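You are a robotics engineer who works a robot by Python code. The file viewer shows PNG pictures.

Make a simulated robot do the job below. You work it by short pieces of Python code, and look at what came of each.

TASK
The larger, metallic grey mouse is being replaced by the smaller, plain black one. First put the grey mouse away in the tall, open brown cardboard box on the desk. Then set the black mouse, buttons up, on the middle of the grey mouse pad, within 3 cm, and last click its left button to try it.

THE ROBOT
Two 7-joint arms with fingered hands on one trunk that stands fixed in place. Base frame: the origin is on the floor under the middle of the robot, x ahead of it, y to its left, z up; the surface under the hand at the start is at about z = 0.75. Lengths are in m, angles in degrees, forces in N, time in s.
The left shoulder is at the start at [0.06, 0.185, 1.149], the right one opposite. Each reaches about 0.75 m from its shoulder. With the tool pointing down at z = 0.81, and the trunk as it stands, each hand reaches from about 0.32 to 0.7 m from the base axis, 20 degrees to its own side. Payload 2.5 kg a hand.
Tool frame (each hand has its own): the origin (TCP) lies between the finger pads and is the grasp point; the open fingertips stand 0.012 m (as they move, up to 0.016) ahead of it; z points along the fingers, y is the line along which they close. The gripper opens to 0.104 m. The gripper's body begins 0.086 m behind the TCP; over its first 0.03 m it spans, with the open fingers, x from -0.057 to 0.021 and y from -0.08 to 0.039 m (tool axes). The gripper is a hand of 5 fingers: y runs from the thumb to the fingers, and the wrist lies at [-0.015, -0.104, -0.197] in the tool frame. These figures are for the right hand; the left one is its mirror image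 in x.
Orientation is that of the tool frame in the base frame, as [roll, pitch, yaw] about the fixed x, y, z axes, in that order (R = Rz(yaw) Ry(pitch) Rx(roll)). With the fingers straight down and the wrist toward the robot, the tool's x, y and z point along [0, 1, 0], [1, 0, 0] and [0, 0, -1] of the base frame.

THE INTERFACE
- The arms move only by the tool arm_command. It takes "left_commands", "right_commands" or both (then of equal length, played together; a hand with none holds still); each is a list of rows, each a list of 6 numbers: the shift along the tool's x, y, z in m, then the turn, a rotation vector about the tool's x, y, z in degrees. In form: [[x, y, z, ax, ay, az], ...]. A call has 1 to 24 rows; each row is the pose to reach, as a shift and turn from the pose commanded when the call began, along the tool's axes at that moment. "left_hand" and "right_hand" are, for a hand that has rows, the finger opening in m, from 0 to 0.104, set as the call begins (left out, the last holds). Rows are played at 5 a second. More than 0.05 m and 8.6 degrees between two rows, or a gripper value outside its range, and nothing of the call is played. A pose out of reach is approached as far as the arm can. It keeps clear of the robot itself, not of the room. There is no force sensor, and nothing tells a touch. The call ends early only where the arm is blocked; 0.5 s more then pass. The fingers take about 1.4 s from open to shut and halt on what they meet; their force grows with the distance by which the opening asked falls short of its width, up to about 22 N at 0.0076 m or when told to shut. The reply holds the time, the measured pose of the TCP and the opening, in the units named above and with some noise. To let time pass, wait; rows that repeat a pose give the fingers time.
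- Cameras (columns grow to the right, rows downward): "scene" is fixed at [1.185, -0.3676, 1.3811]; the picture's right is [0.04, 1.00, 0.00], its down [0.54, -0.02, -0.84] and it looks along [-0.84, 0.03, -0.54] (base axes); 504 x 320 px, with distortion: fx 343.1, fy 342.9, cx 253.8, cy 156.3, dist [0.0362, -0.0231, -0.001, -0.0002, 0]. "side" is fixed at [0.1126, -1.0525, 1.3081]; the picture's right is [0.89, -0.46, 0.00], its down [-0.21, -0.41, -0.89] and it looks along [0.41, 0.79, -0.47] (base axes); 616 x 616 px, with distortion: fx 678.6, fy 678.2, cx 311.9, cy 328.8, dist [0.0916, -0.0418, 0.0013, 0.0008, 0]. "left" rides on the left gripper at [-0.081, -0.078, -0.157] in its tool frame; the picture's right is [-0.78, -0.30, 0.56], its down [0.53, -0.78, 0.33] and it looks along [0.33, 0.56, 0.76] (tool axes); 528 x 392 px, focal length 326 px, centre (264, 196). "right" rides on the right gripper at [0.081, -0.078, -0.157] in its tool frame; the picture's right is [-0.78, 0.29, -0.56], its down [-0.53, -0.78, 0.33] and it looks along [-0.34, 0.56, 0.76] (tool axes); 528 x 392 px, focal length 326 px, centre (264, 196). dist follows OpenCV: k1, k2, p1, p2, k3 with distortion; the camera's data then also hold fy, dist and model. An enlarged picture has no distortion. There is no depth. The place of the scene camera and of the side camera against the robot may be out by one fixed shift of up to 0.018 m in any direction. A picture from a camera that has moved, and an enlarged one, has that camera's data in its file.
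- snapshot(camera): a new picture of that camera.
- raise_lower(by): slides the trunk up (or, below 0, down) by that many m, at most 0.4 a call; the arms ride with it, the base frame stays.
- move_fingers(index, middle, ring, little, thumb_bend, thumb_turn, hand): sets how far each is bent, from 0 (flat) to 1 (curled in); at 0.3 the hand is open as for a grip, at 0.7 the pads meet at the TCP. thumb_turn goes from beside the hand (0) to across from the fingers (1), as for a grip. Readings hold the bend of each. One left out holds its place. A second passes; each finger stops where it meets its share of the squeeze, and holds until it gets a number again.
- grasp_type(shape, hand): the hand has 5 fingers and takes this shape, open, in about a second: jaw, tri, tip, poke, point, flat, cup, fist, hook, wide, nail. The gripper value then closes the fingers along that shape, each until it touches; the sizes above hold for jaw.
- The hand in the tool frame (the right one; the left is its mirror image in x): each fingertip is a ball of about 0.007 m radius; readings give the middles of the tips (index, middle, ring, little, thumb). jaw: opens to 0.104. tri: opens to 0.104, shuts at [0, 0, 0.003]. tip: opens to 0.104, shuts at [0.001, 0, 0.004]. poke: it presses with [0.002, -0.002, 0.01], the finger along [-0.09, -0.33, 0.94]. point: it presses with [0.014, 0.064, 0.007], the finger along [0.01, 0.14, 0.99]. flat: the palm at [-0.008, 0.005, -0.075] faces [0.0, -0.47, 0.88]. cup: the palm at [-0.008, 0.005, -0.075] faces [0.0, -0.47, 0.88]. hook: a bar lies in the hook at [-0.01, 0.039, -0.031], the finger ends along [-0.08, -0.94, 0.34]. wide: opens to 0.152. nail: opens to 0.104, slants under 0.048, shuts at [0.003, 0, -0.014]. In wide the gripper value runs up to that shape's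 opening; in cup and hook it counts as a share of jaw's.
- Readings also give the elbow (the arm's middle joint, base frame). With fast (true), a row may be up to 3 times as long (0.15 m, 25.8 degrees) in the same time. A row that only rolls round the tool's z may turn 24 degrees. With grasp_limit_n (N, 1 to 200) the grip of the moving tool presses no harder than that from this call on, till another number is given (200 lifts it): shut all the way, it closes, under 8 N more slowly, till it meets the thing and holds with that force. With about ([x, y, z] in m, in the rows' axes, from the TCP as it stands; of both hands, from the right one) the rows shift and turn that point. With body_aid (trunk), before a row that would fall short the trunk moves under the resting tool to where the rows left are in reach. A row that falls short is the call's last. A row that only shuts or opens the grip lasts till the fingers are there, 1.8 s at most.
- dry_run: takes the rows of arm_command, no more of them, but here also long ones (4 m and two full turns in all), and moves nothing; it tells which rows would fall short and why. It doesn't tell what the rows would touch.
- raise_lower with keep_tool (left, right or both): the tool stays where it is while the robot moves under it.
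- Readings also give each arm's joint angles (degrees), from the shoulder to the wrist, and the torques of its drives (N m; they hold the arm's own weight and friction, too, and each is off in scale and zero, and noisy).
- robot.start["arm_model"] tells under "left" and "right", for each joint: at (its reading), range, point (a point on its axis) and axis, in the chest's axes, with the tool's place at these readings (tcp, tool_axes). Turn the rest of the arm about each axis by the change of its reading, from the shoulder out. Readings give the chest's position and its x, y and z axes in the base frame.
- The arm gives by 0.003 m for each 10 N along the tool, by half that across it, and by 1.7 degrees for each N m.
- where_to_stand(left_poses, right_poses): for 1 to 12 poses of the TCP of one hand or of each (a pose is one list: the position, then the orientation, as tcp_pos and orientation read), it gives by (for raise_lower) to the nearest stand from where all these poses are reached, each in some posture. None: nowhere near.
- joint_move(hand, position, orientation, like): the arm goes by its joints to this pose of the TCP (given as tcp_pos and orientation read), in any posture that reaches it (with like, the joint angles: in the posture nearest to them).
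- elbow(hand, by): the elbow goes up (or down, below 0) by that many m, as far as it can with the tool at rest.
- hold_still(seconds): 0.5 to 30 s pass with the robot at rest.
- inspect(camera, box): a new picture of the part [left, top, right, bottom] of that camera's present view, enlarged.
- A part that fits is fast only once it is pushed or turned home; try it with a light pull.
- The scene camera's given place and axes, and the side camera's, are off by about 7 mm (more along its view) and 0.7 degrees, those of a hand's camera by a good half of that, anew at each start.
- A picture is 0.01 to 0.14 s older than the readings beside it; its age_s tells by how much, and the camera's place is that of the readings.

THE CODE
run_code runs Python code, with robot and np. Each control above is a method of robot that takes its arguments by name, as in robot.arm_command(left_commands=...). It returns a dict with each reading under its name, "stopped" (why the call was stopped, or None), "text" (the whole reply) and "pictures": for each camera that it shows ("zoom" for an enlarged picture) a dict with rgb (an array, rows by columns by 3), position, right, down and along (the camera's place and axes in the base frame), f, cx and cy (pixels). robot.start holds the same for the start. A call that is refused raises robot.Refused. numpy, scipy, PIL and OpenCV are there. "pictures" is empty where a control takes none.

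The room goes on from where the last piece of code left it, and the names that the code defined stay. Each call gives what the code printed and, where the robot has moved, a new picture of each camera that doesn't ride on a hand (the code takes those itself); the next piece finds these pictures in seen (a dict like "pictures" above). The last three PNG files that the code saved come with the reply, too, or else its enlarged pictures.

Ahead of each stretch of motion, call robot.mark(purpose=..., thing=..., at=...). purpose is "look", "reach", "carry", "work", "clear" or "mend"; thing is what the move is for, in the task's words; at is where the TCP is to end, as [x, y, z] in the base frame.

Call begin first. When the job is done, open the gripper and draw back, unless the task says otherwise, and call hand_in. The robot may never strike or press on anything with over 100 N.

Request:
begin()

```text
The code runs in /workdir/runs/start0.
clock: 0.0
left_tcp_pos: [0.4666, -0.0408, 1.1572]
left_orientation: [-179.8, 0.0, 90.0]
left_grip_width: 0.1035
left_shape: jaw
left_bend: [0.3, 0.3, 0.3, 0.3, 0.3, 0.97]
left_fingertips: [[-0.0058, 0.0587, 0.0026], [0.0106, 0.0586, 0.004], [0.0282, 0.0599, -0.0008], [0.0429, 0.057, -0.0188], [-0.0002, -0.0591, 0.0016]]
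left_joint angles: [110.7, 8.5, -71.0, 83.6, 71.5, -103.8, 70.2]
left_joint torques: [10.96, 0.83, 4.53, -0.67, -0.66, 0.31, 0.11]
left_elbow: [0.3097, 0.208, 1.2518]
right_tcp_pos: [0.2659, -0.3817, 1.193]
right_orientation: [-180.0, 0.0, 90.0]
right_grip_width: 0.1038
right_shape: jaw
right_bend: [0.3, 0.3, 0.3, 0.3, 0.3, 0.97]
right_fingertips: [[0.006, 0.0579, 0.0024], [-0.0116, 0.0587, 0.0032], [-0.0273, 0.0593, 0.0006], [-0.043, 0.0573, -0.0198], [-0.0003, -0.0592, 0.0018]]
right_joint angles: [80.4, 95.8, -16.8, 109.7, 103.8, -113.4, 19.6]
right_joint torques: [1.38, 1.16, 2.71, -0.84, -0.24, 0.65, 0.05]
right_elbow: [0.0423, -0.4539, 1.1723]
trunk travel left (down, up): [-0.704, 0.146]
chest position: [0.0035, -0.0029, 1.1488]
chest axes: [[1.0, -0.0002, -0.0028], [0.0002, 1.0, 0.0022], [0.0028, -0.0022, 1.0]]
at 0 s; pictures: scene, side
```

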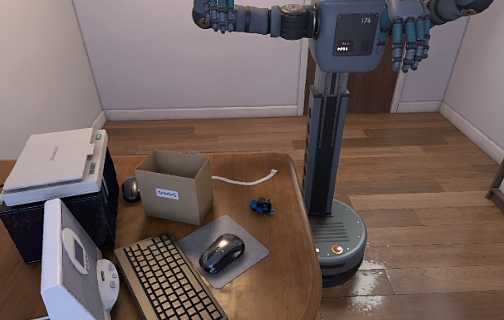

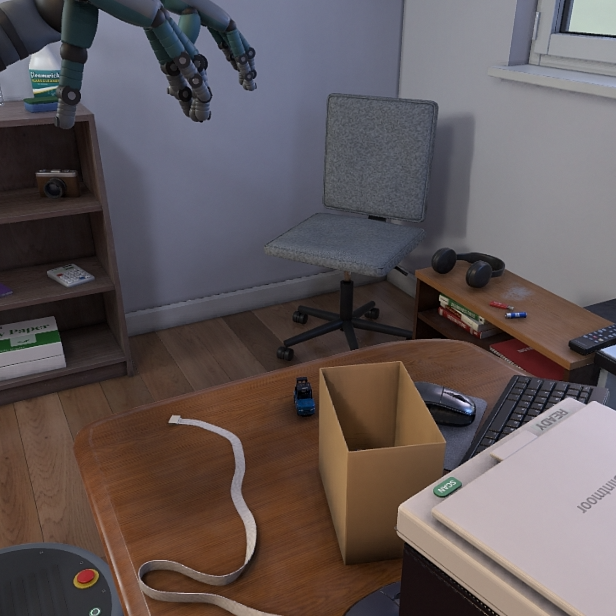

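```python
from PIL import Image
import cv2
def save(p,name,scale=1):
    im=Image.fromarray(np.asarray(p['rgb']).astype(np.uint8))
    if scale!=1: im=im.resize((int(im.width*scale),int(im.height*scale)),Image.LANCZOS)
    im.save(name)
print(robot.start.keys())
print(robot.start['arm_model'])
for k,p in robot.start['pictures'].items(): print(k,{a:b for a,b in p.items() if a!='rgb'})
L0=robot.snapshot(camera='left'); R0=robot.snapshot(camera='right')
print(L0['text'])
l0=L0['pictures']['left']; r0=R0['pictures']['right']
for p in (l0,r0): print({a:b for a,b in p.items() if a!='rgb'})
save(l0,'l0.png',2); save(r0,'r0.png',2)
Z=robot.inspect(camera='scene',box=[90,130,300,320]); z0=Z['pictures']['zoom']; save(z0,'z0.png'); print({a:b for a,b in z0.items() if a!='rgb'}, z0['rgb'].shape)
```

```text
dict_keys(['stopped', 'text', 'clock', 'left_tcp_pos', 'left_orientation', 'left_grip_width', 'left_shape', 'left_bend', 'left_fingertips', 'left_joint angles', 'left_joint torques', 'left_elbow', 'right_tcp_pos', 'right_orientation', 'right_grip_width', 'right_shape', 'right_bend', 'right_fingertips', 'right_joint angles', 'right_joint torques', 'right_elbow', 'trunk travel left (down, up)', 'chest position', 'chest axes', 'pictures', 'arm_model'])
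{'left': {'at': [110.67, 8.46, -71.02, 83.62, 71.5, -103.84, 70.22], 'range': [[-66.0, 170.0], [-23.0, 147.0], [-147.0, 147.0], [2.0, 144.0], [-164.0, 164.0], [-115.0, 115.0], [-172.0, 172.0]], 'point': [[0.0568, 0.1273, -0.0002], [0.0568, 0.1875, -0.0003], [0.1317, 0.1995, 0.0282], [0.3067, 0.2087, 0.1017], [0.3346, 0.1393, 0.1399], [0.3549, -0.0189, 0.2079], [0.3882, -0.019, 0.1642]], 'axis': [[0.0, -1.0, 0.0022], [-0.3556, 0.002, 0.9346], [-0.9245, -0.1479, -0.3514], [0.381, -0.3235, -0.8661], [-0.1171, 0.9124, -0.3923], [-0.7489, -0.3406, -0.5685], [-0.6053, 0.0023, 0.796]], 'slides': [False, False, False, False, False, False, False], 'tcp': [0.4602, -0.0345, 0.0112], 'tool_axes': [[-0.0004, 1.0, -0.0032], [1.0, 0.0004, 0.0044], [0.0044, -0.0032, -1.0]]}, 'right': {'at': [80.39, 95.79, -16.8, 109.72, 103.78, -113.36, 19.58], 'range': [[-66.0, 170.0], [-23.0, 147.0], [-147.0, 147.0], [2.0, 144.0], [-164.0, 164.0], [-115.0, 115.0], [-172.0, 172.0]], 'point': [[0.0568, -0.1223, 0.0004], [0.0568, -0.1825, 0.0005], [0.0488, -0.2631, 0.002], [0.0388, -0.4517, 0.0235], [0.0765, -0.4453, 0.0983], [0.1543, -0.3915, 0.2437], [0.1876, -0.3917, 0.1999]], 'axis': [[0.0, -1.0, 0.0022], [-0.1642, -0.0021, -0.9864], [-0.0994, -0.9949, 0.0187], [-0.8921, 0.0975, 0.4413], [0.4485, 0.3101, 0.8382], [0.2661, -0.9417, 0.206], [0.6055, -0.003, -0.7959]], 'slides': [False, False, False, False, False, False, False], 'tcp': [0.2596, -0.3772, 0.0469], 'tool_axes': [[0.0007, 1.0, -0.0033], [1.0, -0.0007, 0.0046], [0.0046, -0.0033, -1.0]]}}
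scene {'position': array([ 1.185 , -0.3676,  1.3811]), 'right': array([0.0397, 0.9992, 0.    ]), 'down': array([ 0.5393, -0.0214, -0.8418]), 'along': array([-0.8412,  0.0334, -0.5398]), 'f': 343.1, 'cx': 253.8, 'cy': 156.3, 'fy': 342.9, 'dist': array([ 0.0362, -0.0231, -0.001 , -0.0002,  0.    ]), 'model': 'radial', 'age_s': 0.035}
right {'position': array([ 0.188 , -0.3013,  1.3504]), 'right': array([ 0.2959, -0.7766,  0.5562]), 'down': array([-0.7769, -0.5344, -0.3329]), 'along': array([ 0.5558, -0.3336, -0.7615]), 'f': 326.5, 'cx': 264.0, 'cy': 196.0, 'age_s': 0.03}
left {'position': array([ 0.3886, -0.1213,  1.3153]), 'right': array([-0.2971, -0.7765, -0.5557]), 'down': array([-0.7779,  0.5343, -0.3307]), 'along': array([ 0.5538,  0.3339, -0.7628]), 'f': 326.5, 'cx': 264.0, 'cy': 196.0, 'age_s': 0.027}
side {'position': array([ 0.1126, -1.0525,  1.3081]), 'right': array([ 0.8888, -0.4583,  0.    ]), 'down': array([-0.2131, -0.4133, -0.8853]), 'along': array([ 0.4058,  0.7868, -0.465 ]), 'f': 678.6, 'cx': 311.9, 'cy': 328.8, 'fy': 678.2, 'dist': array([ 0.0916, -0.0418,  0.0013,  0.0008,  0.    ]), 'model': 'radial', 'age_s': 0.05}
taken
{'position': array([ 0.3886, -0.1213,  1.3153]), 'right': array([-0.2971, -0.7765, -0.5557]), 'down': array([-0.7779,  0.5343, -0.3307]), 'along': array([ 0.5538,  0.3339, -0.7628]), 'f': 326.5, 'cx': 264.0, 'cy': 196.0, 'age_s': 0.027}
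{'position': array([ 0.188 , -0.3013,  1.3504]), 'right': array([ 0.2959, -0.7766,  0.5562]), 'down': array([-0.7769, -0.5344, -0.3329]), 'along': array([ 0.5558, -0.3336, -0.7615]), 'f': 326.5, 'cx': 264.0, 'cy': 196.0, 'age_s': 0.03}
{'position': array([ 1.185 , -0.3676,  1.3811]), 'right': array([0.0397, 0.9992, 0.    ]), 'down': array([ 0.5393, -0.0214, -0.8418]), 'along': array([-0.8412,  0.0334, -0.5398]), 'f': 578.6, 'cx': 350.1, 'cy': 44.2, 'age_s': 0.035} (319, 504, 3)
at 0 s; pictures: l0.png, r0.png, z0.png
```

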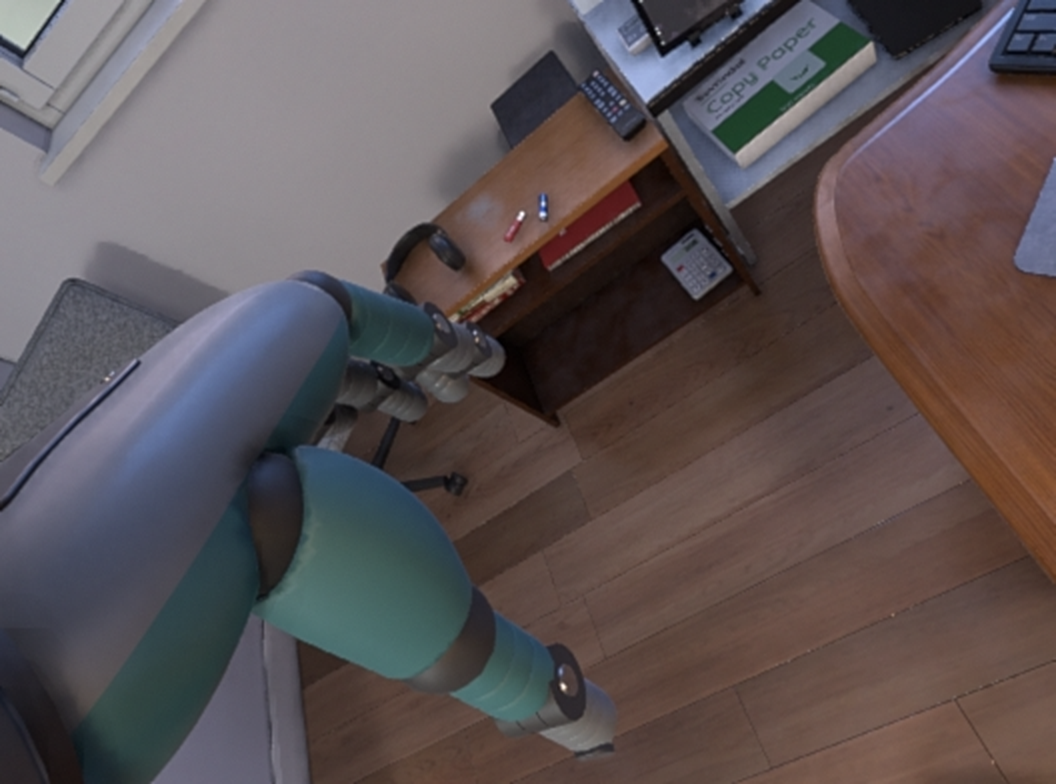

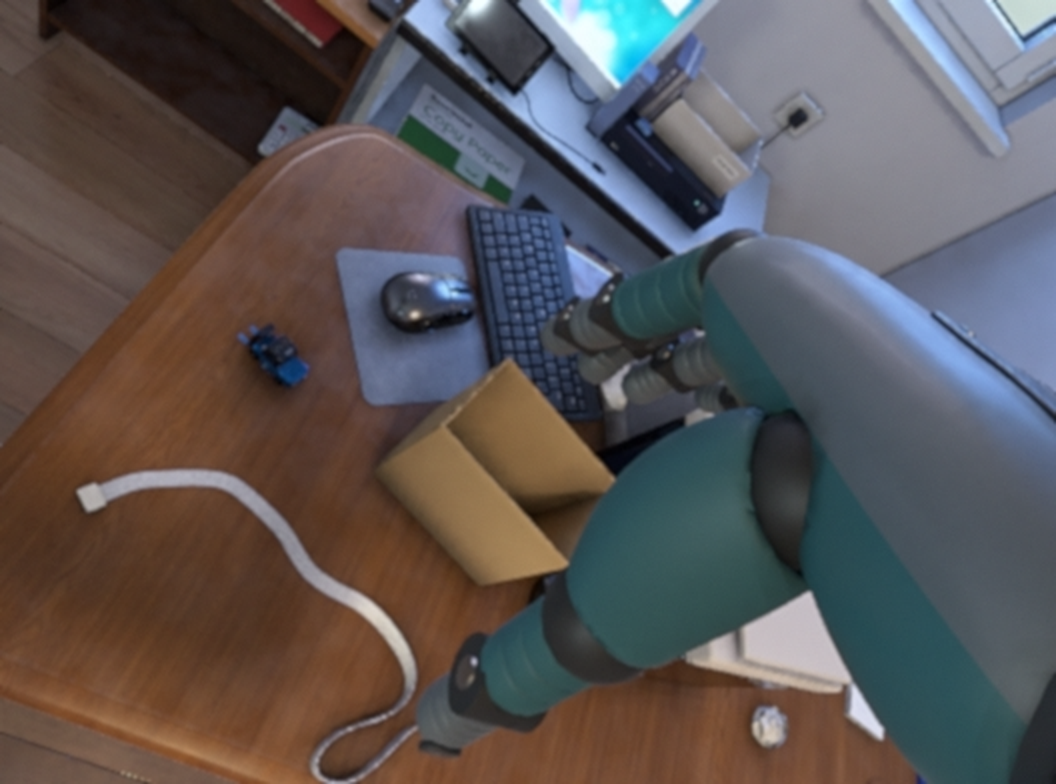

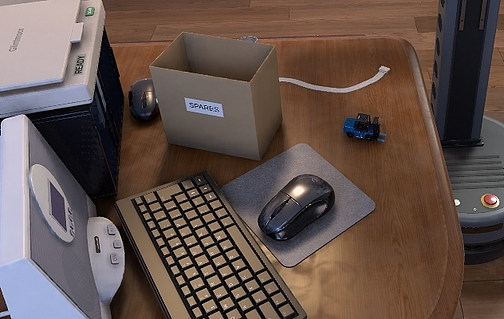

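```python
def zoom(cam,box,name,scale=2):
    z=robot.inspect(camera=cam,box=box)['pictures']['zoom']; save(z,name,scale); print(name,z['rgb'].shape,z['f'],z['cx'],z['cy']); return z
zA=zoom('scene',[175,210,280,292],'zA.png')
zB=zoom('scene',[100,160,184,215],'zB.png')
zC=zoom('side',[330,520,430,616],'zC.png',1.5)
```

```text
zA.png (319, 504, 3) 1341.8 354.5 -210.0
zB.png (319, 504, 3) 1993.6 898.2 -21.6
zC.png (616, 616, 3) 4216.9 -110.3 -1158.6
at 0 s; pictures: zA.png, zB.png, zC.png
```

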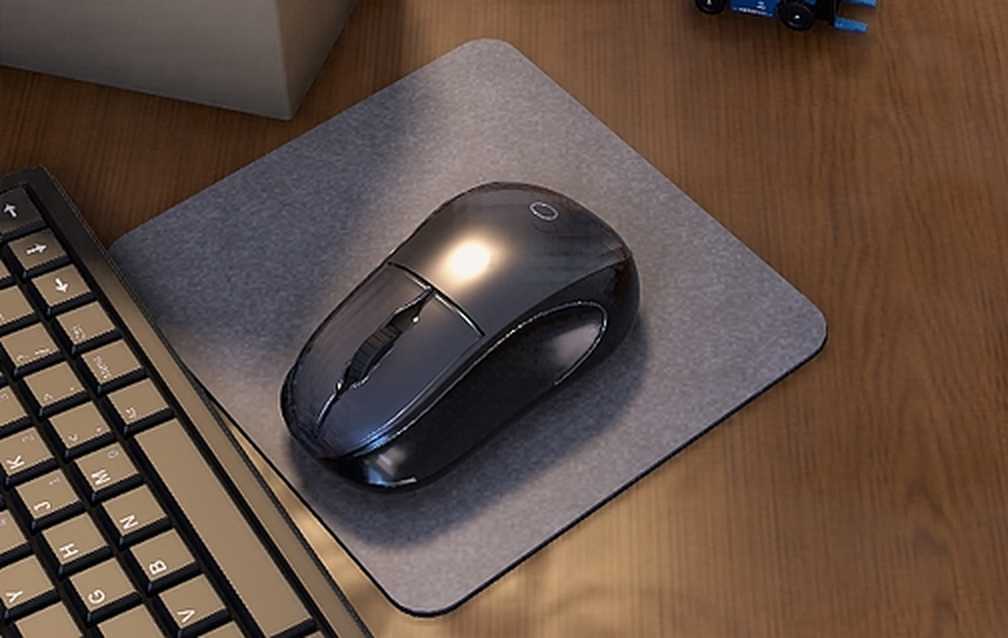

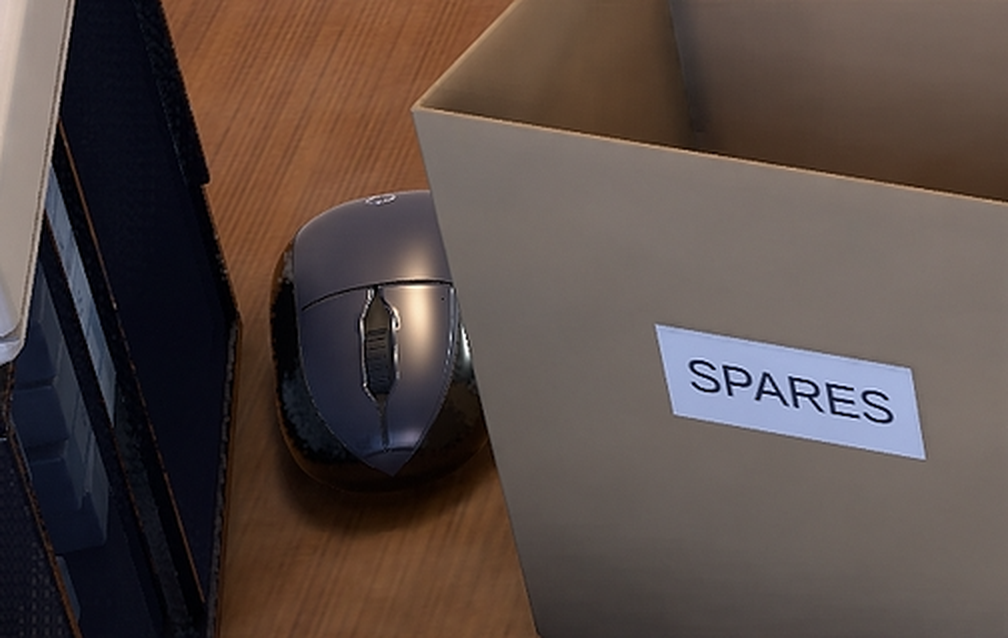

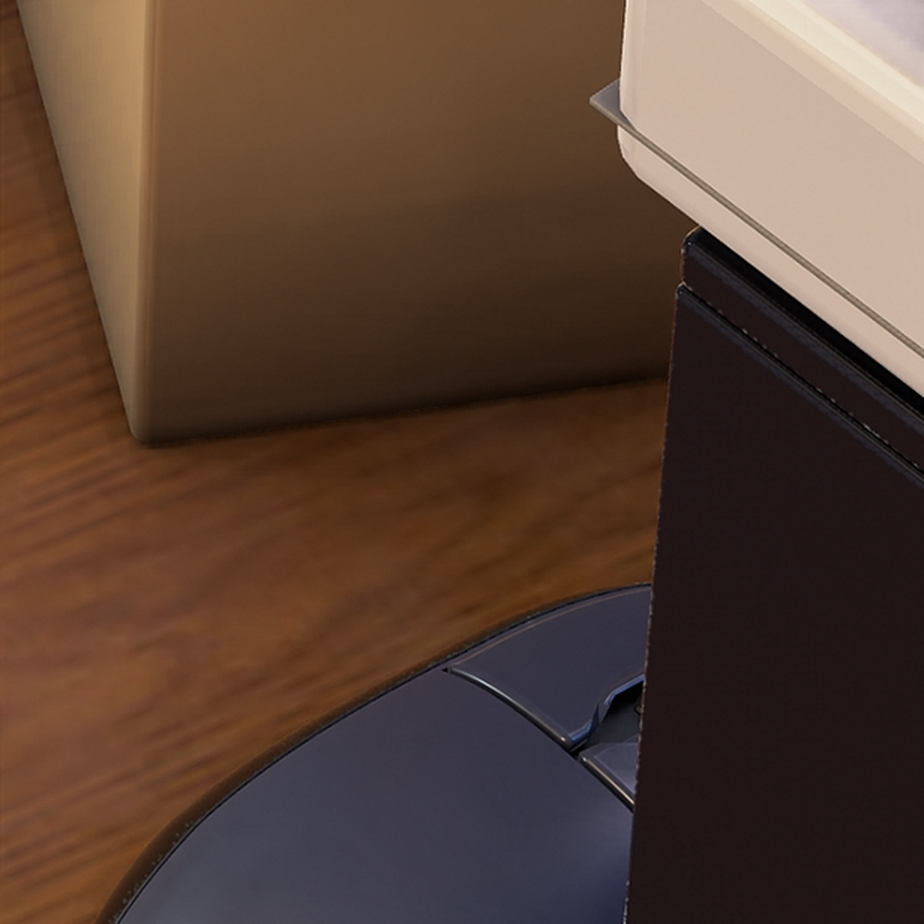

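```python
zD=zoom('side',[300,345,520,565],'zD.png',1.5)
zE=zoom('right',[150,100,320,226],'zE.png',2)
zF=zoom('scene',[0,120,252,320],'zF.png',2)
```

```text
zD.png (616, 616, 3) 1915.9 33.5 -44.5
zE.png (392, 528, 3) 1014.2 354.1 298.5
zF.png (319, 504, 3) 549.5 416.4 58.0
at 0 s; pictures: zD.png, zE.png, zF.png
```

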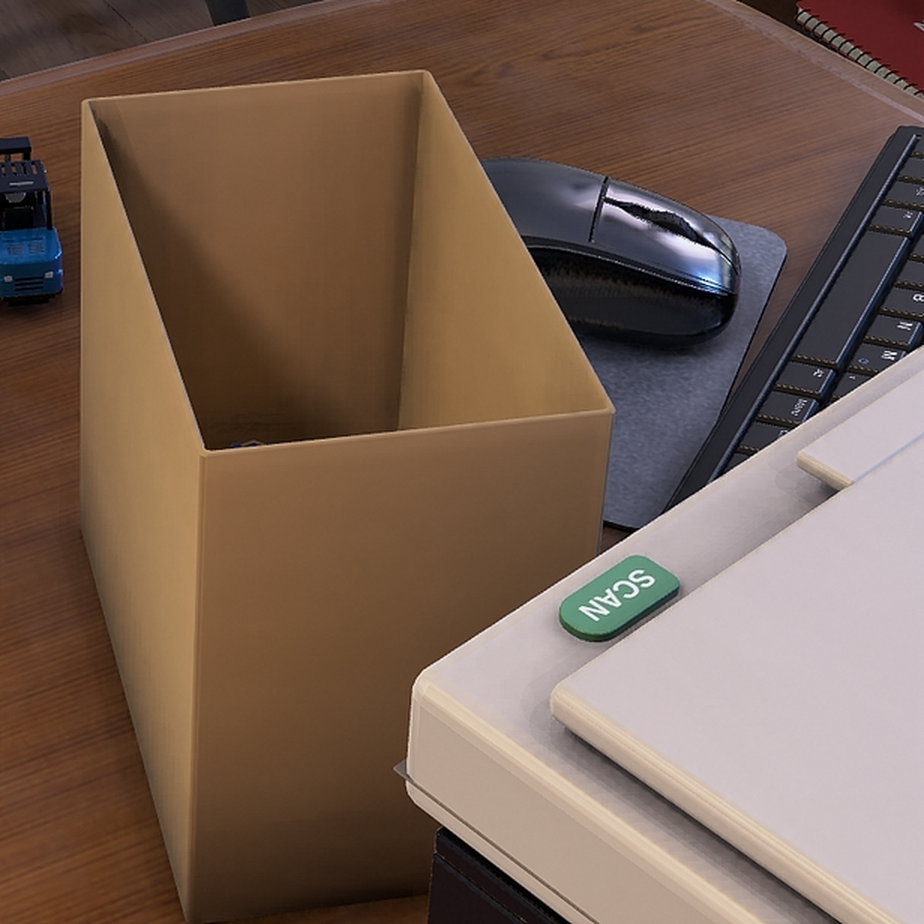

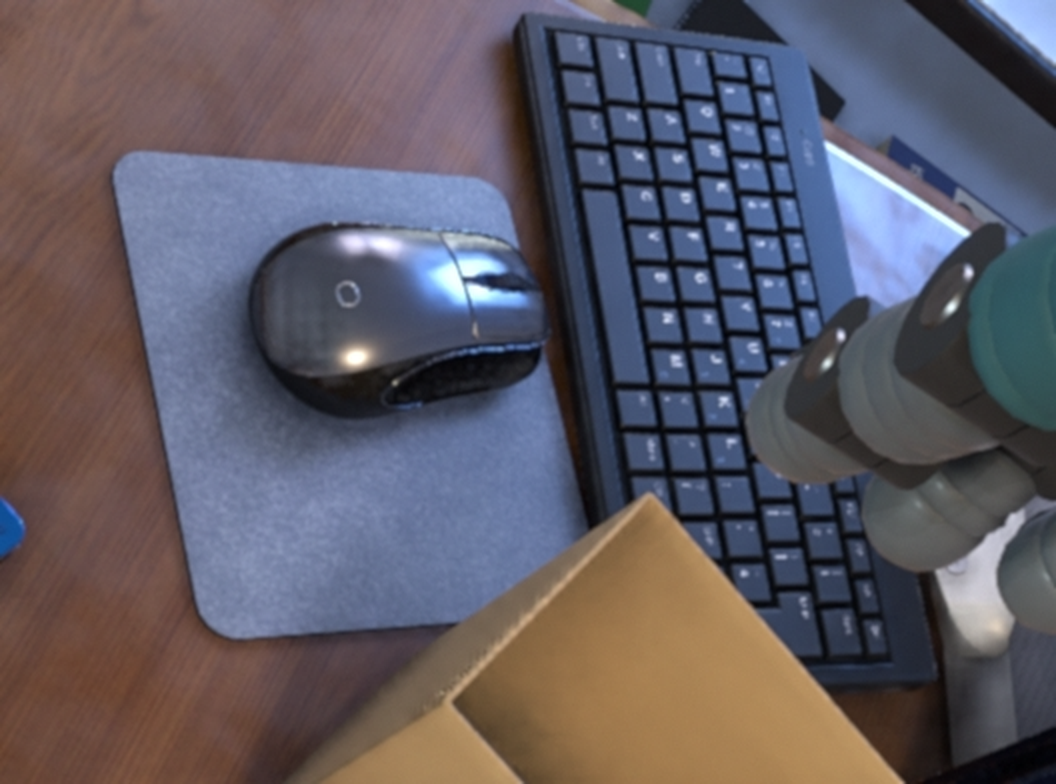

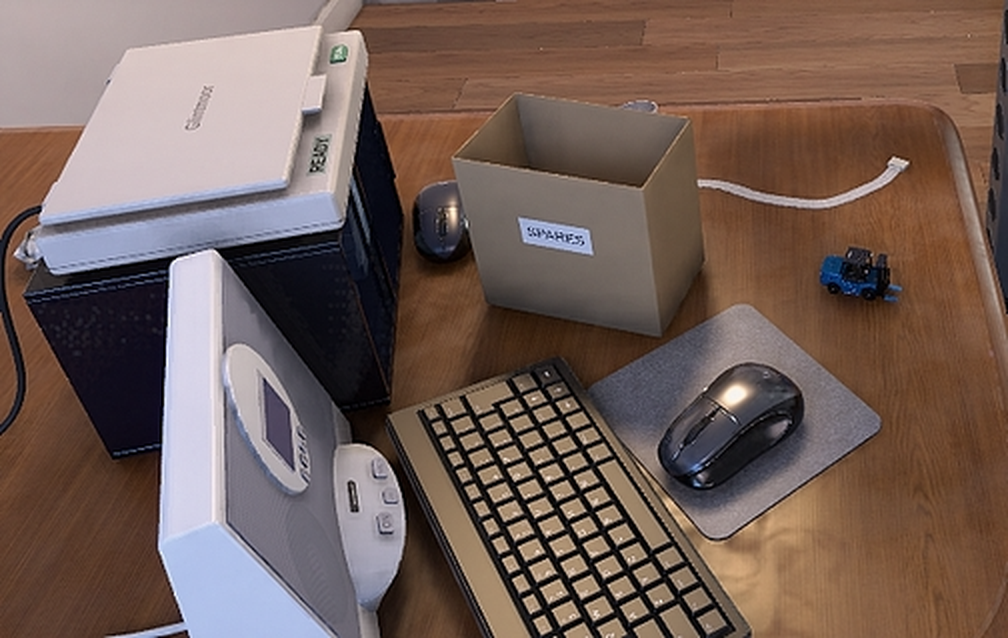

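```python
def ray(p,u,v,s=1):
    u=(u+0.5)/s-0.5; v=(v+0.5)/s-0.5
    x=(u-p['cx'])/p['f']; y=(v-p['cy'])/p.get('fy',p['f'])
    if 'dist' in p and p['dist'] is not None:
        pt=cv2.undistortPoints(np.array([[[x,y]]],float),np.eye(3),np.array(p['dist'],float))[0,0]; x,y=pt
    d=np.array(p['along'])+x*np.array(p['right'])+y*np.array(p['down'])
    return np.array(p['position'],float),d/np.linalg.norm(d)
def onz(p,u,v,z,s=1):
    o,d=ray(p,u,v,s); return o+d*(z-o[2])/d[2]
def tri(*rs):
    A=np.zeros((3,3));b=np.zeros(3)
    for o,d in rs:
        M=np.eye(3)-np.outer(d,d);A+=M;b+=M@o
    X=np.linalg.solve(A,b)
    return X,[round(float(np.linalg.norm(np.cross(X-o,d))),4) for o,d in rs]
def proj(p,X,s=1):
    X=np.atleast_2d(X)-np.array(p['position'])
    c=np.stack([X@np.array(p['right']),X@np.array(p['down']),X@np.array(p['along'])],1)
    x=c[:,0]/c[:,2];y=c[:,1]/c[:,2]
    if 'dist' in p and p['dist'] is not None:
        k1,k2,p1,p2,k3=p['dist'];r2=x*x+y*y;k=1+k1*r2+k2*r2**2+k3*r2**3
        x,y=x*k+2*p1*x*y+p2*(r2+2*x*x),y*k+p1*(r2+2*y*y)+2*p2*x*y
    return np.stack([(x*p['f']+p['cx']+0.5)*s-0.5,(y*p.get('fy',p['f'])+p['cy']+0.5)*s-0.5],1)
np.set_printoptions(precision=4,suppress=True)
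# box rim corners: A = near robot,-y ; B = near robot,+y ; C = far,+y ; D = far,-y
print('A',tri(ray(zF,516,93,2),ray(zD,204,454,1.5),ray(r0,482,584,2)))
print('B',tri(ray(zF,691,118,2),ray(zD,83,101,1.5),ray(r0,443,424,2)))
print('B zE',tri(ray(zF,691,118,2),ray(zD,83,101,1.5),ray(zE,449,700,2)))
print('C',tri(ray(zF,642,188,2),ray(zD,428,70,1.5),ray(zE,650,492,2)))
print('D',tri(ray(zF,453,158,2),ray(zD,614,410,1.5)))
print('Abot',tri(ray(zC,142,443,1.5),ray(r0,482,584,2)))
print('A2',tri(ray(zF,516,93,2),ray(zD,204,454,1.5)))
print('logo',tri(ray(zA,542,211,2),ray(zE,347,293,2)))
print('seam L',tri(ray(zA,484,336,2),ray(zE,441,233,2),ray(zD,607,177,1.5)))
print('seam R',tri(ray(zA,388,263,2),ray(zE,476,338,2),ray(zD,590,242,1.5)))
print('belt end',tri(ray(zF,899,163,2),ray(r0,92,497,2)))
for n,a,b in [('pad near +y',(845,330),(108,150)),('pad near -y',(490,26),(207,640)),('pad far +y',(420,635),(497,178))]:
    print(n,tri(ray(zA,*a,2),ray(zE,*b,2)),onz(zA,*a,0.752,2),onz(zE,*b,0.752,2))
```

```text
A (array([ 0.3761, -0.5774,  0.8751]), [0.0334, 0.0213, 0.0455])
B (array([ 0.4381, -0.4458,  0.8988]), [0.0078, 0.0049, 0.0089])
B zE (array([ 0.4378, -0.4467,  0.8991]), [0.0068, 0.0047, 0.008])
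C (array([ 0.5323, -0.476 ,  0.8993]), [0.0069, 0.0048, 0.0079])
D (array([ 0.4782, -0.6319,  0.8977]), [0.0009, 0.0009])
Abot (array([ 0.3922, -0.5948,  0.7422]), [0.0033, 0.0033])
A2 (array([ 0.3845, -0.6029,  0.8983]), [0.0007, 0.0007])
logo (array([ 0.6143, -0.3875,  0.7929]), [0.0072, 0.0072])
seam L (array([ 0.6592, -0.4058,  0.7871]), [0.0057, 0.0081, 0.0051])
seam R (array([ 0.6304, -0.4347,  0.7866]), [0.0059, 0.008, 0.0048])
belt end (array([ 0.3037, -0.2598,  0.7601]), [0.0082, 0.0082])
pad near +y (array([ 0.6315, -0.2982,  0.7582]), [0.0068, 0.0068]) [ 0.626  -0.3044  0.752 ] [ 0.6368 -0.2913  0.752 ]
pad near -y (array([ 0.4934, -0.4083,  0.7572]), [0.0069, 0.0069]) [ 0.4861 -0.4156  0.752 ] [ 0.496  -0.4022  0.752 ]
pad far +y (array([ 0.7312, -0.4204,  0.7561]), [0.0066, 0.0066]) [ 0.7272 -0.4274  0.752 ] [ 0.7345 -0.4145  0.752 ]
at 0 s; pictures: none, as the robot has not moved
```

```python
from scipy.spatial.transform import Rotation as Rot
from PIL import ImageDraw
def pose(r,h='right'):
    return np.array(r[h+'_tcp_pos'],float),Rot.from_euler('xyz',r[h+'_orientation'],degrees=True).as_matrix()
def tips(r,h='right'):
    p,R=pose(r,h); return p+np.array(r[h+'_fingertips'])@R.T
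def overlay(p,pts,name,s=2,r=3,lines=None):
    im=Image.fromarray(np.asarray(p['rgb']).astype(np.uint8)); im=im.resize((int(im.width*s),int(im.height*s)),Image.LANCZOS)
    d=ImageDraw.Draw(im)
    if pts is not None and len(pts):
        for u,v in proj(p,pts,s): d.ellipse([u-r,v-r,u+r,v+r],outline=(255,0,0),width=1)
    for ln in (lines or []):
        q=proj(p,np.array(ln),s); d.line([tuple(a) for a in q],fill=(0,255,0),width=1)
    im.save(name)
S=robot.start
allt=np.vstack([tips(S,'right'),tips(S,'left')])
print(proj(S['pictures']['side'],allt)); print(proj(S['pictures']['scene'],allt))
zG=robot.inspect(camera='side',box=[40,0,280,140])['pictures']['zoom']; overlay(zG,allt,'zG.png',1.5)
zH=robot.inspect(camera='scene',box=[370,0,460,80])['pictures']['zoom']; overlay(zH,allt,'zH.png',2)
zI=robot.inspect(camera='scene',box=[180,0,260,50])['pictures']['zoom']; overlay(zI,allt,'zI.png',2)
print(proj(zG,allt,1.5));print(proj(zH,allt,2));print(proj(zI,allt,2))
```

```text
[[187.1182 104.0345]
 [193.8137 107.7781]
 [199.5977 107.5655]
 [201.3227  86.9545]
 [ 63.0341 113.5092]
 [249.275   84.3994]
 [245.0806  83.9149]
 [241.3426  78.9652]
 [235.3901  65.2604]
 [171.6153  87.9613]]
[[236.1555  29.5751]
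 [228.8077  30.059 ]
 [222.1691  29.0229]
 [215.0717  19.7804]
 [233.926   19.209 ]
 [401.8143  69.9206]
 [409.8019  70.4354]
 [419.5086  68.1121]
 [428.7614  58.4626]
 [383.6491  52.2713]]
[[563.64   398.3364]
 [589.3674 412.4346]
 [611.7168 411.4522]
 [618.9836 332.7503]
 [ 88.5977 440.0215]
 [804.4695 321.8941]
 [788.2352 320.1212]
 [773.8582 301.3485]
 [751.1208 249.4051]
 [504.4749 337.5886]]
[[ -919.7525   230.6897]
 [ -978.5117   234.6197]
 [-1031.5609   226.5162]
 [-1088.0666   153.4644]
 [ -937.4534   148.6094]
 [  402.3462   555.6041]
 [  465.5184   560.0785]
 [  542.053    542.0927]
 [  614.5356   465.9728]
 [  257.6458   414.4828]]
[[ 707.9275  375.0423]
 [ 615.3756  381.2323]
 [ 531.8174  368.4685]
 [ 442.8151  253.4042]
 [ 680.0467  245.7571]
 [2790.3719  886.8165]
 [2889.8748  893.8642]
 [3010.4248  865.5347]
 [3124.5925  745.6379]
 [2562.4536  664.5356]]
at 0 s; pictures: zG.png, zH.png, zI.png
```

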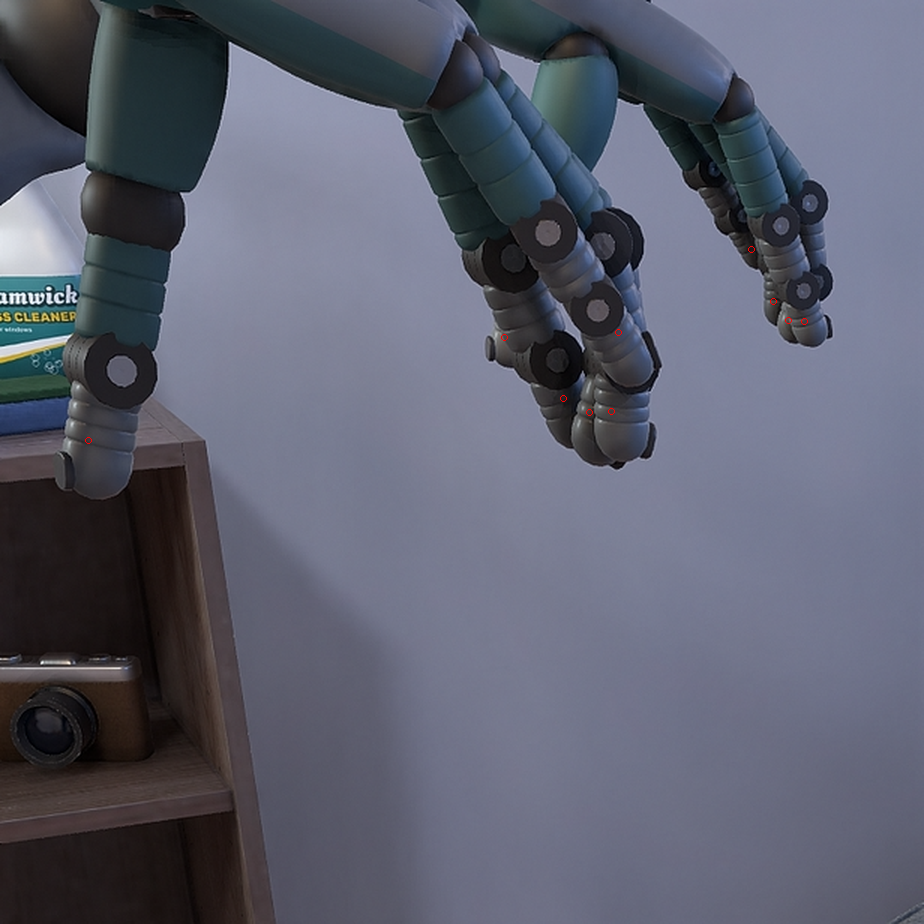

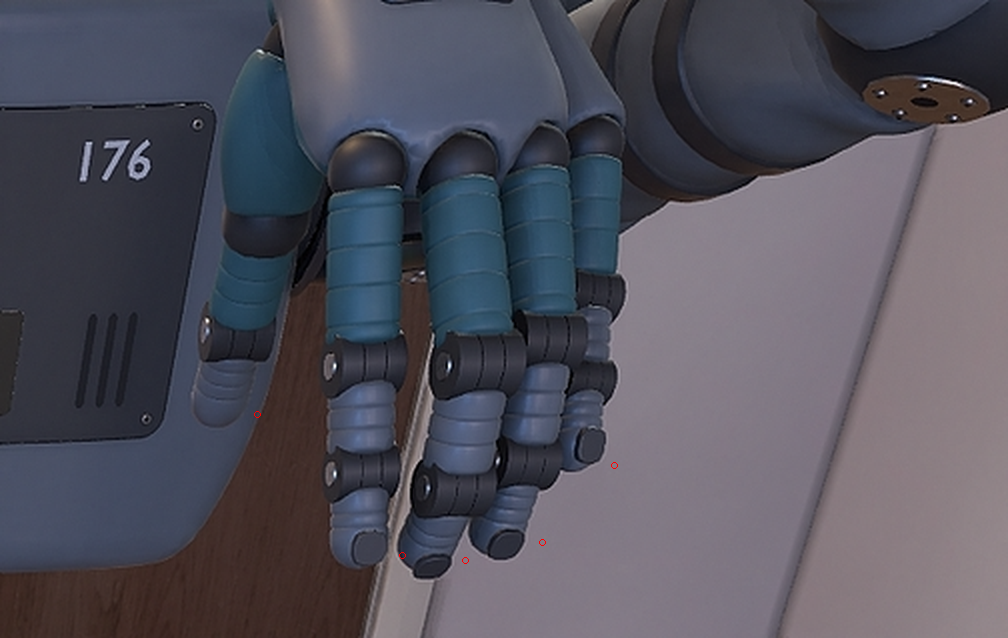

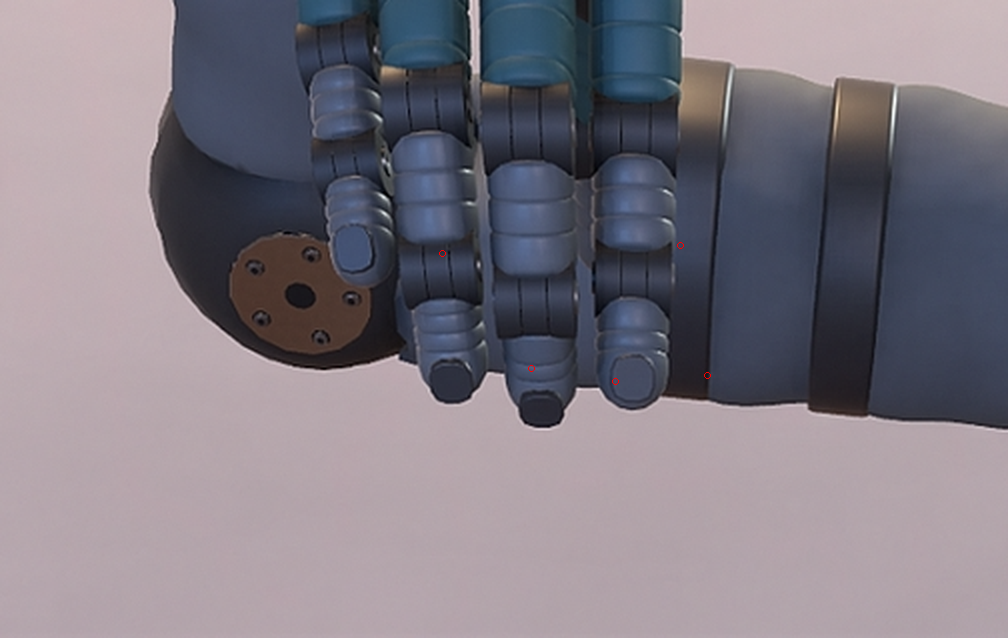

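```python
from scipy.optimize import least_squares
TR=tips(S,'right');TL=tips(S,'left')
known=[('side',zG,1.5,(102,469),TR[4]),('side',zG,1.5,(622,435),TR[2]),('side',zG,1.5,(631,361),TR[3]),('side',zG,1.5,(809,329),TL[0]),
('scene',zH,2,(358,540),TL[0]),('scene',zH,2,(425,549),TL[1]),('scene',zH,2,(498,531),TL[2]),('scene',zH,2,(581,448),TL[3]),('scene',zH,2,(219,402),TL[4]),
('scene',zI,2,(632,374),TR[0]),('scene',zI,2,(541,392),TR[1]),('scene',zI,2,(451,368),TR[2]),('scene',zI,2,(360,252),TR[3])]
feat={
'A':[('scene',zF,2,(516,93)),('side',zD,1.5,(204,454)),('right',r0,2,(569,568),0.0)],
'B':[('scene',zF,2,(691,118)),('side',zD,1.5,(83,101)),('right',zE,2,(449,700))],
'C':[('scene',zF,2,(642,188)),('side',zD,1.5,(428,70)),('right',zE,2,(650,492))],
'D':[('scene',zF,2,(453,158)),('side',zD,1.5,(614,410)),('scene',zB,2,(412,108))],
'Abot':[('side',zC,1.5,(142,443)),('right',r0,2,(482,585))],
'Bbot':[('scene',zF,2,(706,260)),('right',r0,2,(376,472)),('side',zD,1.5,(80,530))],
'logo':[('scene',zA,2,(542,211)),('right',zE,2,(347,293))],
'seamL':[('scene',zA,2,(484,336)),('right',zE,2,(441,233)),('side',zD,1.5,(607,177))],
'seamR':[('scene',zA,2,(388,263)),('right',zE,2,(476,338)),('side',zD,1.5,(590,242))],
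'belt':[('scene',zF,2,(899,163)),('right',r0,2,(92,497)),('side',S['pictures']['side'],1,(175,419))],
'b_seamL':[('scene',zB,2,(452,284)),('side',zC,1.5,(448,668))],
'b_seamM':[('scene',zB,2,(378,287)),('side',zC,1.5,(578,753))],
}
feat['A']=feat['A'][:2]
cams=['scene','side','right']
def corr(p,cam,x):
    i=cams.index(cam); dp=x[3+6*i:6+6*i]; dr=x[6+6*i:9+6*i]
    q=dict(p); B=np.stack([p['right'],p['down'],p['along']],1)
    Bn=B@Rot.from_rotvec(dr).as_matrix()
    q['position']=np.array(p['position'])+B@dp+(x[:3] if cam in('scene','side') else 0)
    q['right'],q['down'],q['along']=Bn.T
    return q
def bundle(x0=None):
    names=list(feat)
    X0=[tri(*[ray(o[1],*o[3],o[2]) for o in feat[n]])[0] for n in names]
    nc=3+6*len(cams)
    def res(v):
        x=v[:nc]; r=list(x[:3]/0.009)
        for i,c in enumerate(cams):
            k=1 if c in('scene','side') else 0.6
            r+=list(x[3+6*i:6+6*i]/(np.array([.0035,.0035,.006])*k))+list(x[6+6*i:9+6*i]/np.radians(0.42*k))
        def e(c,p,s,uv,X,sig):
            o,d=ray(corr(p,c,x),*uv,s); w=X-o; w=w-d*(w@d); return list(w/sig)
        for c,p,s,uv,X in known: r+=e(c,p,s,uv,X,0.0015)
        for j,n in enumerate(names):
            X=v[nc+3*j:nc+3*j+3]
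            for o in feat[n]: r+=e(o[0],o[1],o[2],o[3],X,0.001)
        return np.array(r)
    sol=least_squares(res,np.concatenate([np.zeros(nc)]+X0),loss='soft_l1',f_scale=2)
    x=sol.x[:nc]; P={}
    for j,n in enumerate(names):
        X,er=tri(*[ray(corr(o[1],o[0],x),*o[3],o[2]) for o in feat[n]]); P[n]=X; print(n,X,er)
    print('shift',x[:3]); 
    for i,c in enumerate(cams): print(c,x[3+6*i:6+6*i],np.degrees(x[6+6*i:9+6*i]))
    print('known err',[round(float(np.linalg.norm(np.cross(X-ray(corr(p,c,x),*uv,s)[0],ray(corr(p,c,x),*uv,s)[1]))),4) for c,p,s,uv,X in known])
    return x,P
CX,P=bundle()
```

```text
A [ 0.3848 -0.591   0.9019] [0.0001, 0.0001]
B [ 0.4334 -0.4417  0.9025] [0.0001, 0.0006, 0.0006]
C [ 0.5265 -0.4715  0.9025] [0.0005, 0.0003, 0.0006]
D [ 0.4779 -0.6212  0.902 ] [0.0005, 0.0, 0.0005]
Abot [ 0.3844 -0.5921  0.7543] [0.0001, 0.0001]
Bbot [ 0.4324 -0.4424  0.7531] [0.0017, 0.0017, 0.0007]
logo [ 0.6077 -0.3858  0.7903] [0.0006, 0.0006]
seamL [ 0.6537 -0.4029  0.7895] [0.0004, 0.0005, 0.0003]
seamR [ 0.6248 -0.4315  0.7893] [0.0001, 0.0003, 0.0002]
belt [ 0.3016 -0.257   0.7571] [0.0009, 0.0013, 0.0009]
b_seamL [ 0.3831 -0.6577  0.7844] [0.0004, 0.0004]
b_seamM [ 0.3874 -0.6745  0.7872] [0.0001, 0.0001]
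shift [-0.001   0.0099  0.0047]
scene [0.0003 0.0005 0.0053] [-0.2181  0.0254  0.6723]
side [ 0.0004 -0.0025  0.0007] [-0.2083  0.0506  0.0988]
right [-0.0004  0.0034  0.0045] [-0.3693 -0.0169  0.0442]
known err [0.0014, 0.0007, 0.0005, 0.0018, 0.0011, 0.0005, 0.0008, 0.002, 0.0005, 0.0001, 0.002, 0.0008, 0.0007]
at 0 s; pictures: none, as the robot has not moved
```

```python
def C_(p,cam): return corr(p,cam,CX)
def ortho(p,z,x0,x1,y0,y1,ppm=3000,name=None,grid=0.02,lines=None):
    # image up = +x, left = +y
    H=int((x1-x0)*ppm);W=int((y1-y0)*ppm)
    xs=x1-(np.arange(H)+.5)/ppm; ys=y1-(np.arange(W)+.5)/ppm
    X=np.stack([np.repeat(xs,W),np.tile(ys,H),np.full(H*W,z)],1)
    uv=proj(p,X).reshape(H,W,2).astype(np.float32)
    im=cv2.remap(np.asarray(p['rgb']).astype(np.uint8),uv[...,0],uv[...,1],cv2.INTER_CUBIC)
    im=Image.fromarray(im); d=ImageDraw.Draw(im)
    for x in np.arange(np.ceil(x0/grid)*grid,x1,grid):
        v=(x1-x)*ppm; d.text((2,v-5),'%.2f'%x,fill=(255,255,0))
        for y in np.arange(np.ceil(y0/grid)*grid,y1,grid):
            u=(y1-y)*ppm; d.line([u-2,v,u+2,v],fill=(255,255,0)); d.line([u,v-2,u,v+2],fill=(255,255,0))
    for y in np.arange(np.ceil(y0/grid)*grid,y1,grid):
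        d.text(((y1-y)*ppm-12,2),'%.2f'%y,fill=(255,255,0))
    for ln in (lines or []):
        d.line([((y1-a[1])*ppm,(x1-a[0])*ppm) for a in ln],fill=(0,255,0))
    if name: im.save(name)
    return im
ortho(C_(zA,'scene'),0.755,0.46,0.76,-0.56,-0.26,name='o1.png')
ortho(C_(zE,'right'),0.755,0.46,0.76,-0.56,-0.26,name='o2.png')
ortho(C_(zF,'scene'),0.753,0.25,0.75,-0.95,-0.40,ppm=1800,name='o3.png',grid=0.04)
cF=C_(zF,'scene');cB=C_(zB,'scene');cD=C_(zD,'side');cC=C_(zC,'side');cA=C_(zA,'scene');cE=C_(zE,'right')
print('printer top corner',tri(ray(cF,358,32,2),ray(cD,418,680,1.5)))
print('scan',tri(ray(cF,339,53,2),ray(cD,619,593,1.5)))
print('printer bottom',onz(cB,240,325,0.753,2),onz(cB,213,636,0.753,2),onz(cF,388,404,0.753,2))
print('b nose',onz(cB,395,474,0.768,2),onz(cB,380,200,0.782,2),onz(cB,272,340,0.765,2))
```

```text
printer top corner (array([ 0.3557, -0.7184,  0.9492]), [0.0009, 0.0009])
scan (array([ 0.3992, -0.7192,  0.9534]), [0.0003, 0.0003])
printer bottom [ 0.3558 -0.7241  0.753 ] [ 0.4736 -0.6975  0.753 ] [ 0.5857 -0.6723  0.753 ]
b nose [ 0.4357 -0.6622  0.768 ] [ 0.3436 -0.6859  0.782 ] [ 0.3781 -0.7074  0.765 ]
at 0 s; pictures: o1.png, o2.png, o3.png
```

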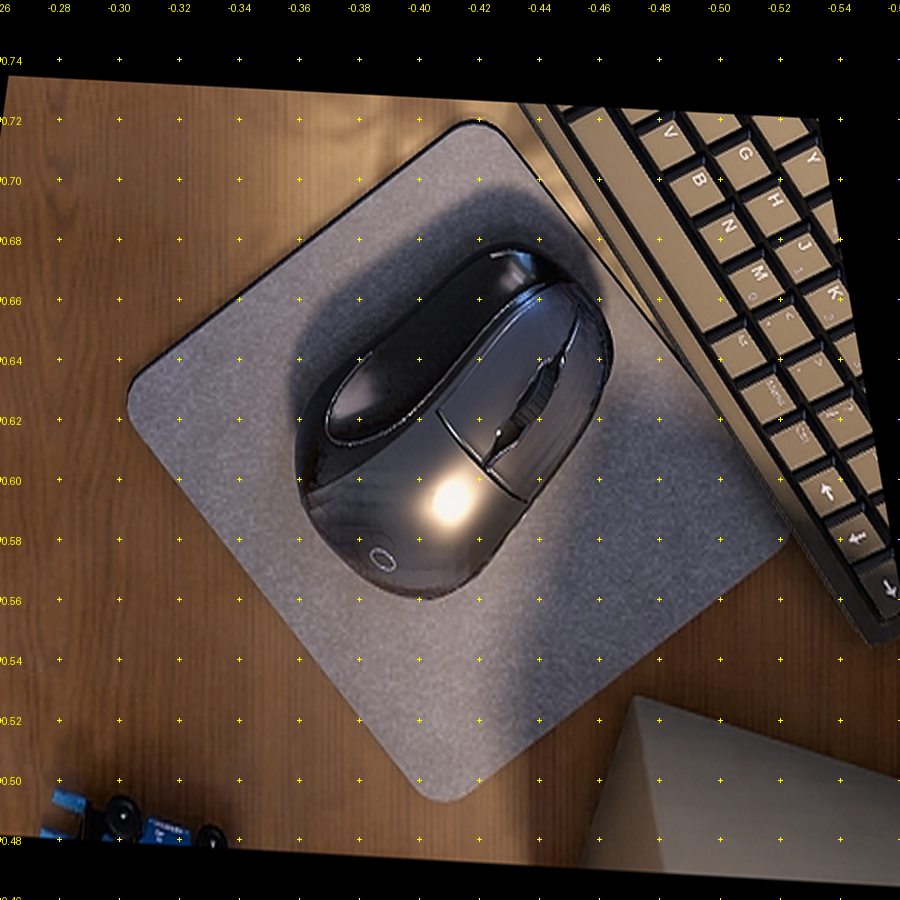

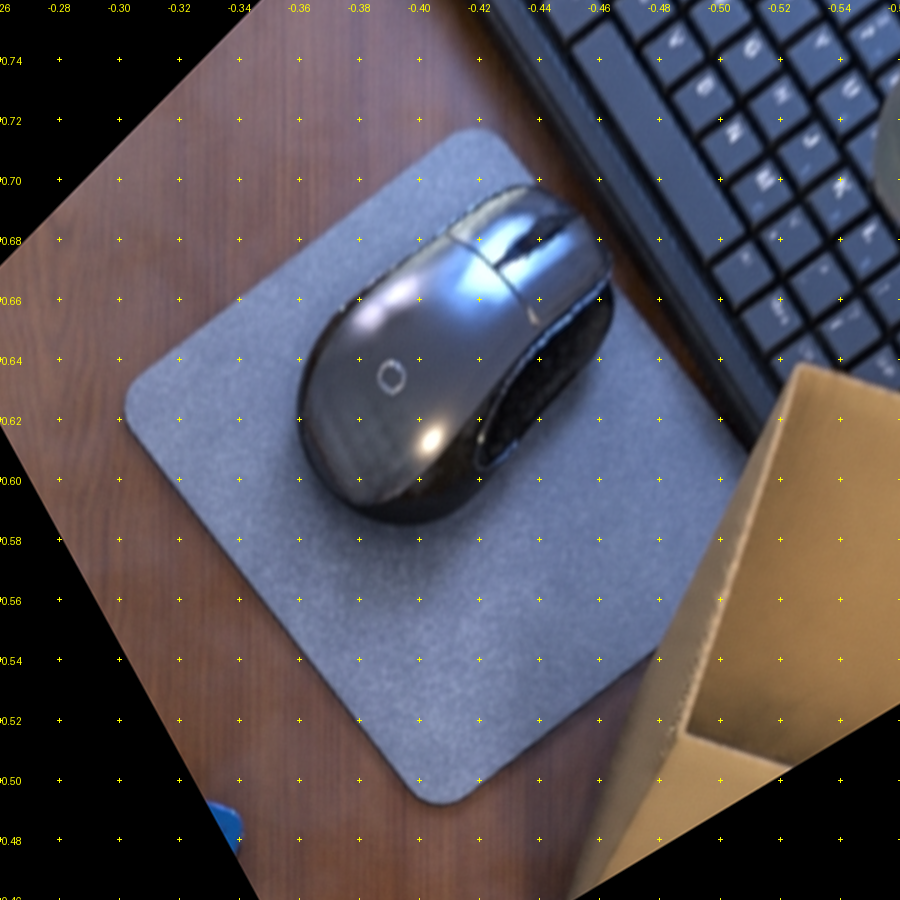

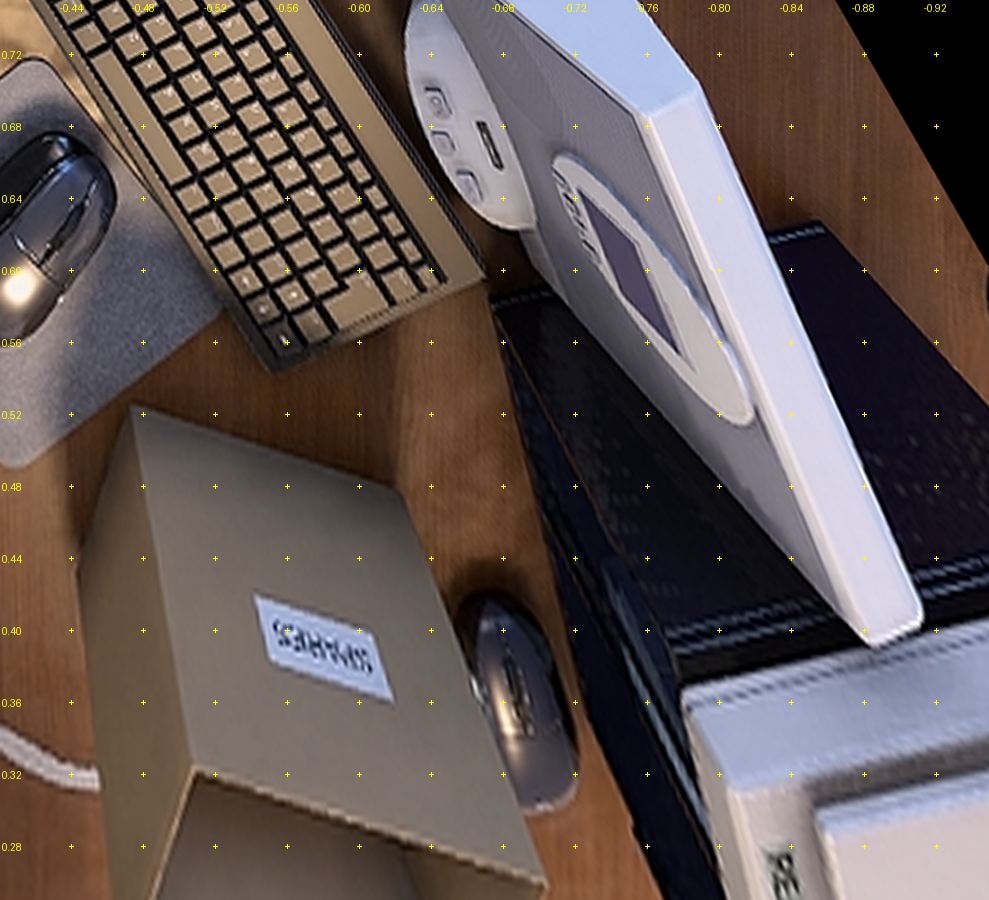

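```python
from scipy.spatial import ConvexHull
ZD=0.753
silA=[(497,182),(540,187),(580,205),(612,228),(632,258),(640,295),(632,330),(600,362),(555,388),(500,428),(455,463),(420,484),(385,491),(350,484),(320,462),(292,435),(280,405),(286,378),(310,342),(345,303),(387,260),(420,225),(455,195)]
silE=[(250,305),(258,268),(285,240),(325,223),(380,223),(440,229),(490,235),(520,253),(540,288),(548,325),(540,362),(515,384),(460,398),(400,410),(355,417),(315,408),(280,380),(258,345)]
silD=[(485,159),(530,159),(570,166),(607,177),(660,196),(705,215),(730,238),(741,270),(738,305),(722,333),(690,346),(640,343),(580,336)]
def mouse_local(L,W,H,taper,n,sp,hn,m,ns=41,na=25):
    # h along the mouse (nose +), l to its left, up from its base
    t=-np.cos(np.linspace(0,np.pi,ns)); a=np.linspace(0,np.pi,na)
    w=W/2*np.clip(1-np.abs(t)**n,0,1)**(1/n)*(1-taper*t)
    tt=np.where(t<sp,(sp-t)/(1+sp),(t-sp)/(1-sp))
    zb=0.008
    top=np.where(t<sp,(H-zb)*np.clip(1-tt**2.2,0,1)**(1/2.2),(H-zb)*(1-(1-hn)*tt**2)*np.clip(1-tt**8,0,1)**(1/3))
    pts=[]
    for ti,wi,hi in zip(t,w,top):
        c=np.sign(np.cos(a))*np.abs(np.cos(a))**(2/m); s=np.abs(np.sin(a))**(2/m)
        pts.append(np.stack([np.full(na,ti*L/2),wi*c,zb+hi*s],1))
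        pts.append([[ti*(L/2-0.003),max(wi-0.003,0),0.001],[ti*(L/2-0.003),-max(wi-0.003,0),0.001]])
    return np.vstack(pts)
def place(pts,x,y,z,hd):
    return pts@Rot.from_euler('z',hd,degrees=True).as_matrix().T+[x,y,z]
def silres(p,s,sil,X):
    q=proj(p,X,s); eq=ConvexHull(q).equations
    d=(np.array(sil,float)@eq[:,:2].T+eq[:,2]).max(1)
    return d*np.linalg.norm(X.mean(0)-p['position'])/(p['f']*s)
pri=np.array([0.115,0.066,0.04,0.05,2.6,-0.15,0.55,2.6]); ps=np.array([.02,.02,.01,.1,.6,.2,.2,.6])
def fres(v):
    X=place(mouse_local(*v[3:]),v[0],v[1],0.755,v[2])
    r=np.concatenate([silres(cA,2,silA,X),silres(cE,2,silE,X),silres(cD,1.5,silD,X)])/0.001
    mid=(P['seamL']+P['seamR'])/2
    l=np.array([-np.sin(np.radians(v[2])),np.cos(np.radians(v[2]))])
    r2=[(mid[:2]-v[:2])@l/0.001,(P['logo'][:2]-v[:2])@l/0.001]
    return np.concatenate([r,r2,(v[3:]-pri)/ps])
sol=least_squares(fres,np.r_[0.633,-0.411,-45,pri],x_scale=np.r_[.01,.01,5,ps]); GM=sol.x; print(GM,np.abs(sol.fun).max(),sol.fun.std())
XG=place(mouse_local(*GM[3:]),GM[0],GM[1],0.755,GM[2])
overlay(cA,XG[::3],'a.png',2,1)
zJ=zoom('side',[340,425,420,470],'zJ.png',1.5)
zK=zoom('side',[60,400,420,616],'zK.png',1.5)
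```

```text
[  0.633   -0.4113 -45.3294   0.113    0.064    0.0414   0.1276   3.5376
  -0.2386   0.5531   2.4153] 1.9180089073705573 0.8983136068708972
zJ.png (616, 616, 3) 5249.9 -216.3 -606.3
zK.png (616, 616, 3) 1172.0 430.0 55.9
at 0 s; pictures: a.png, zJ.png, zK.png
```

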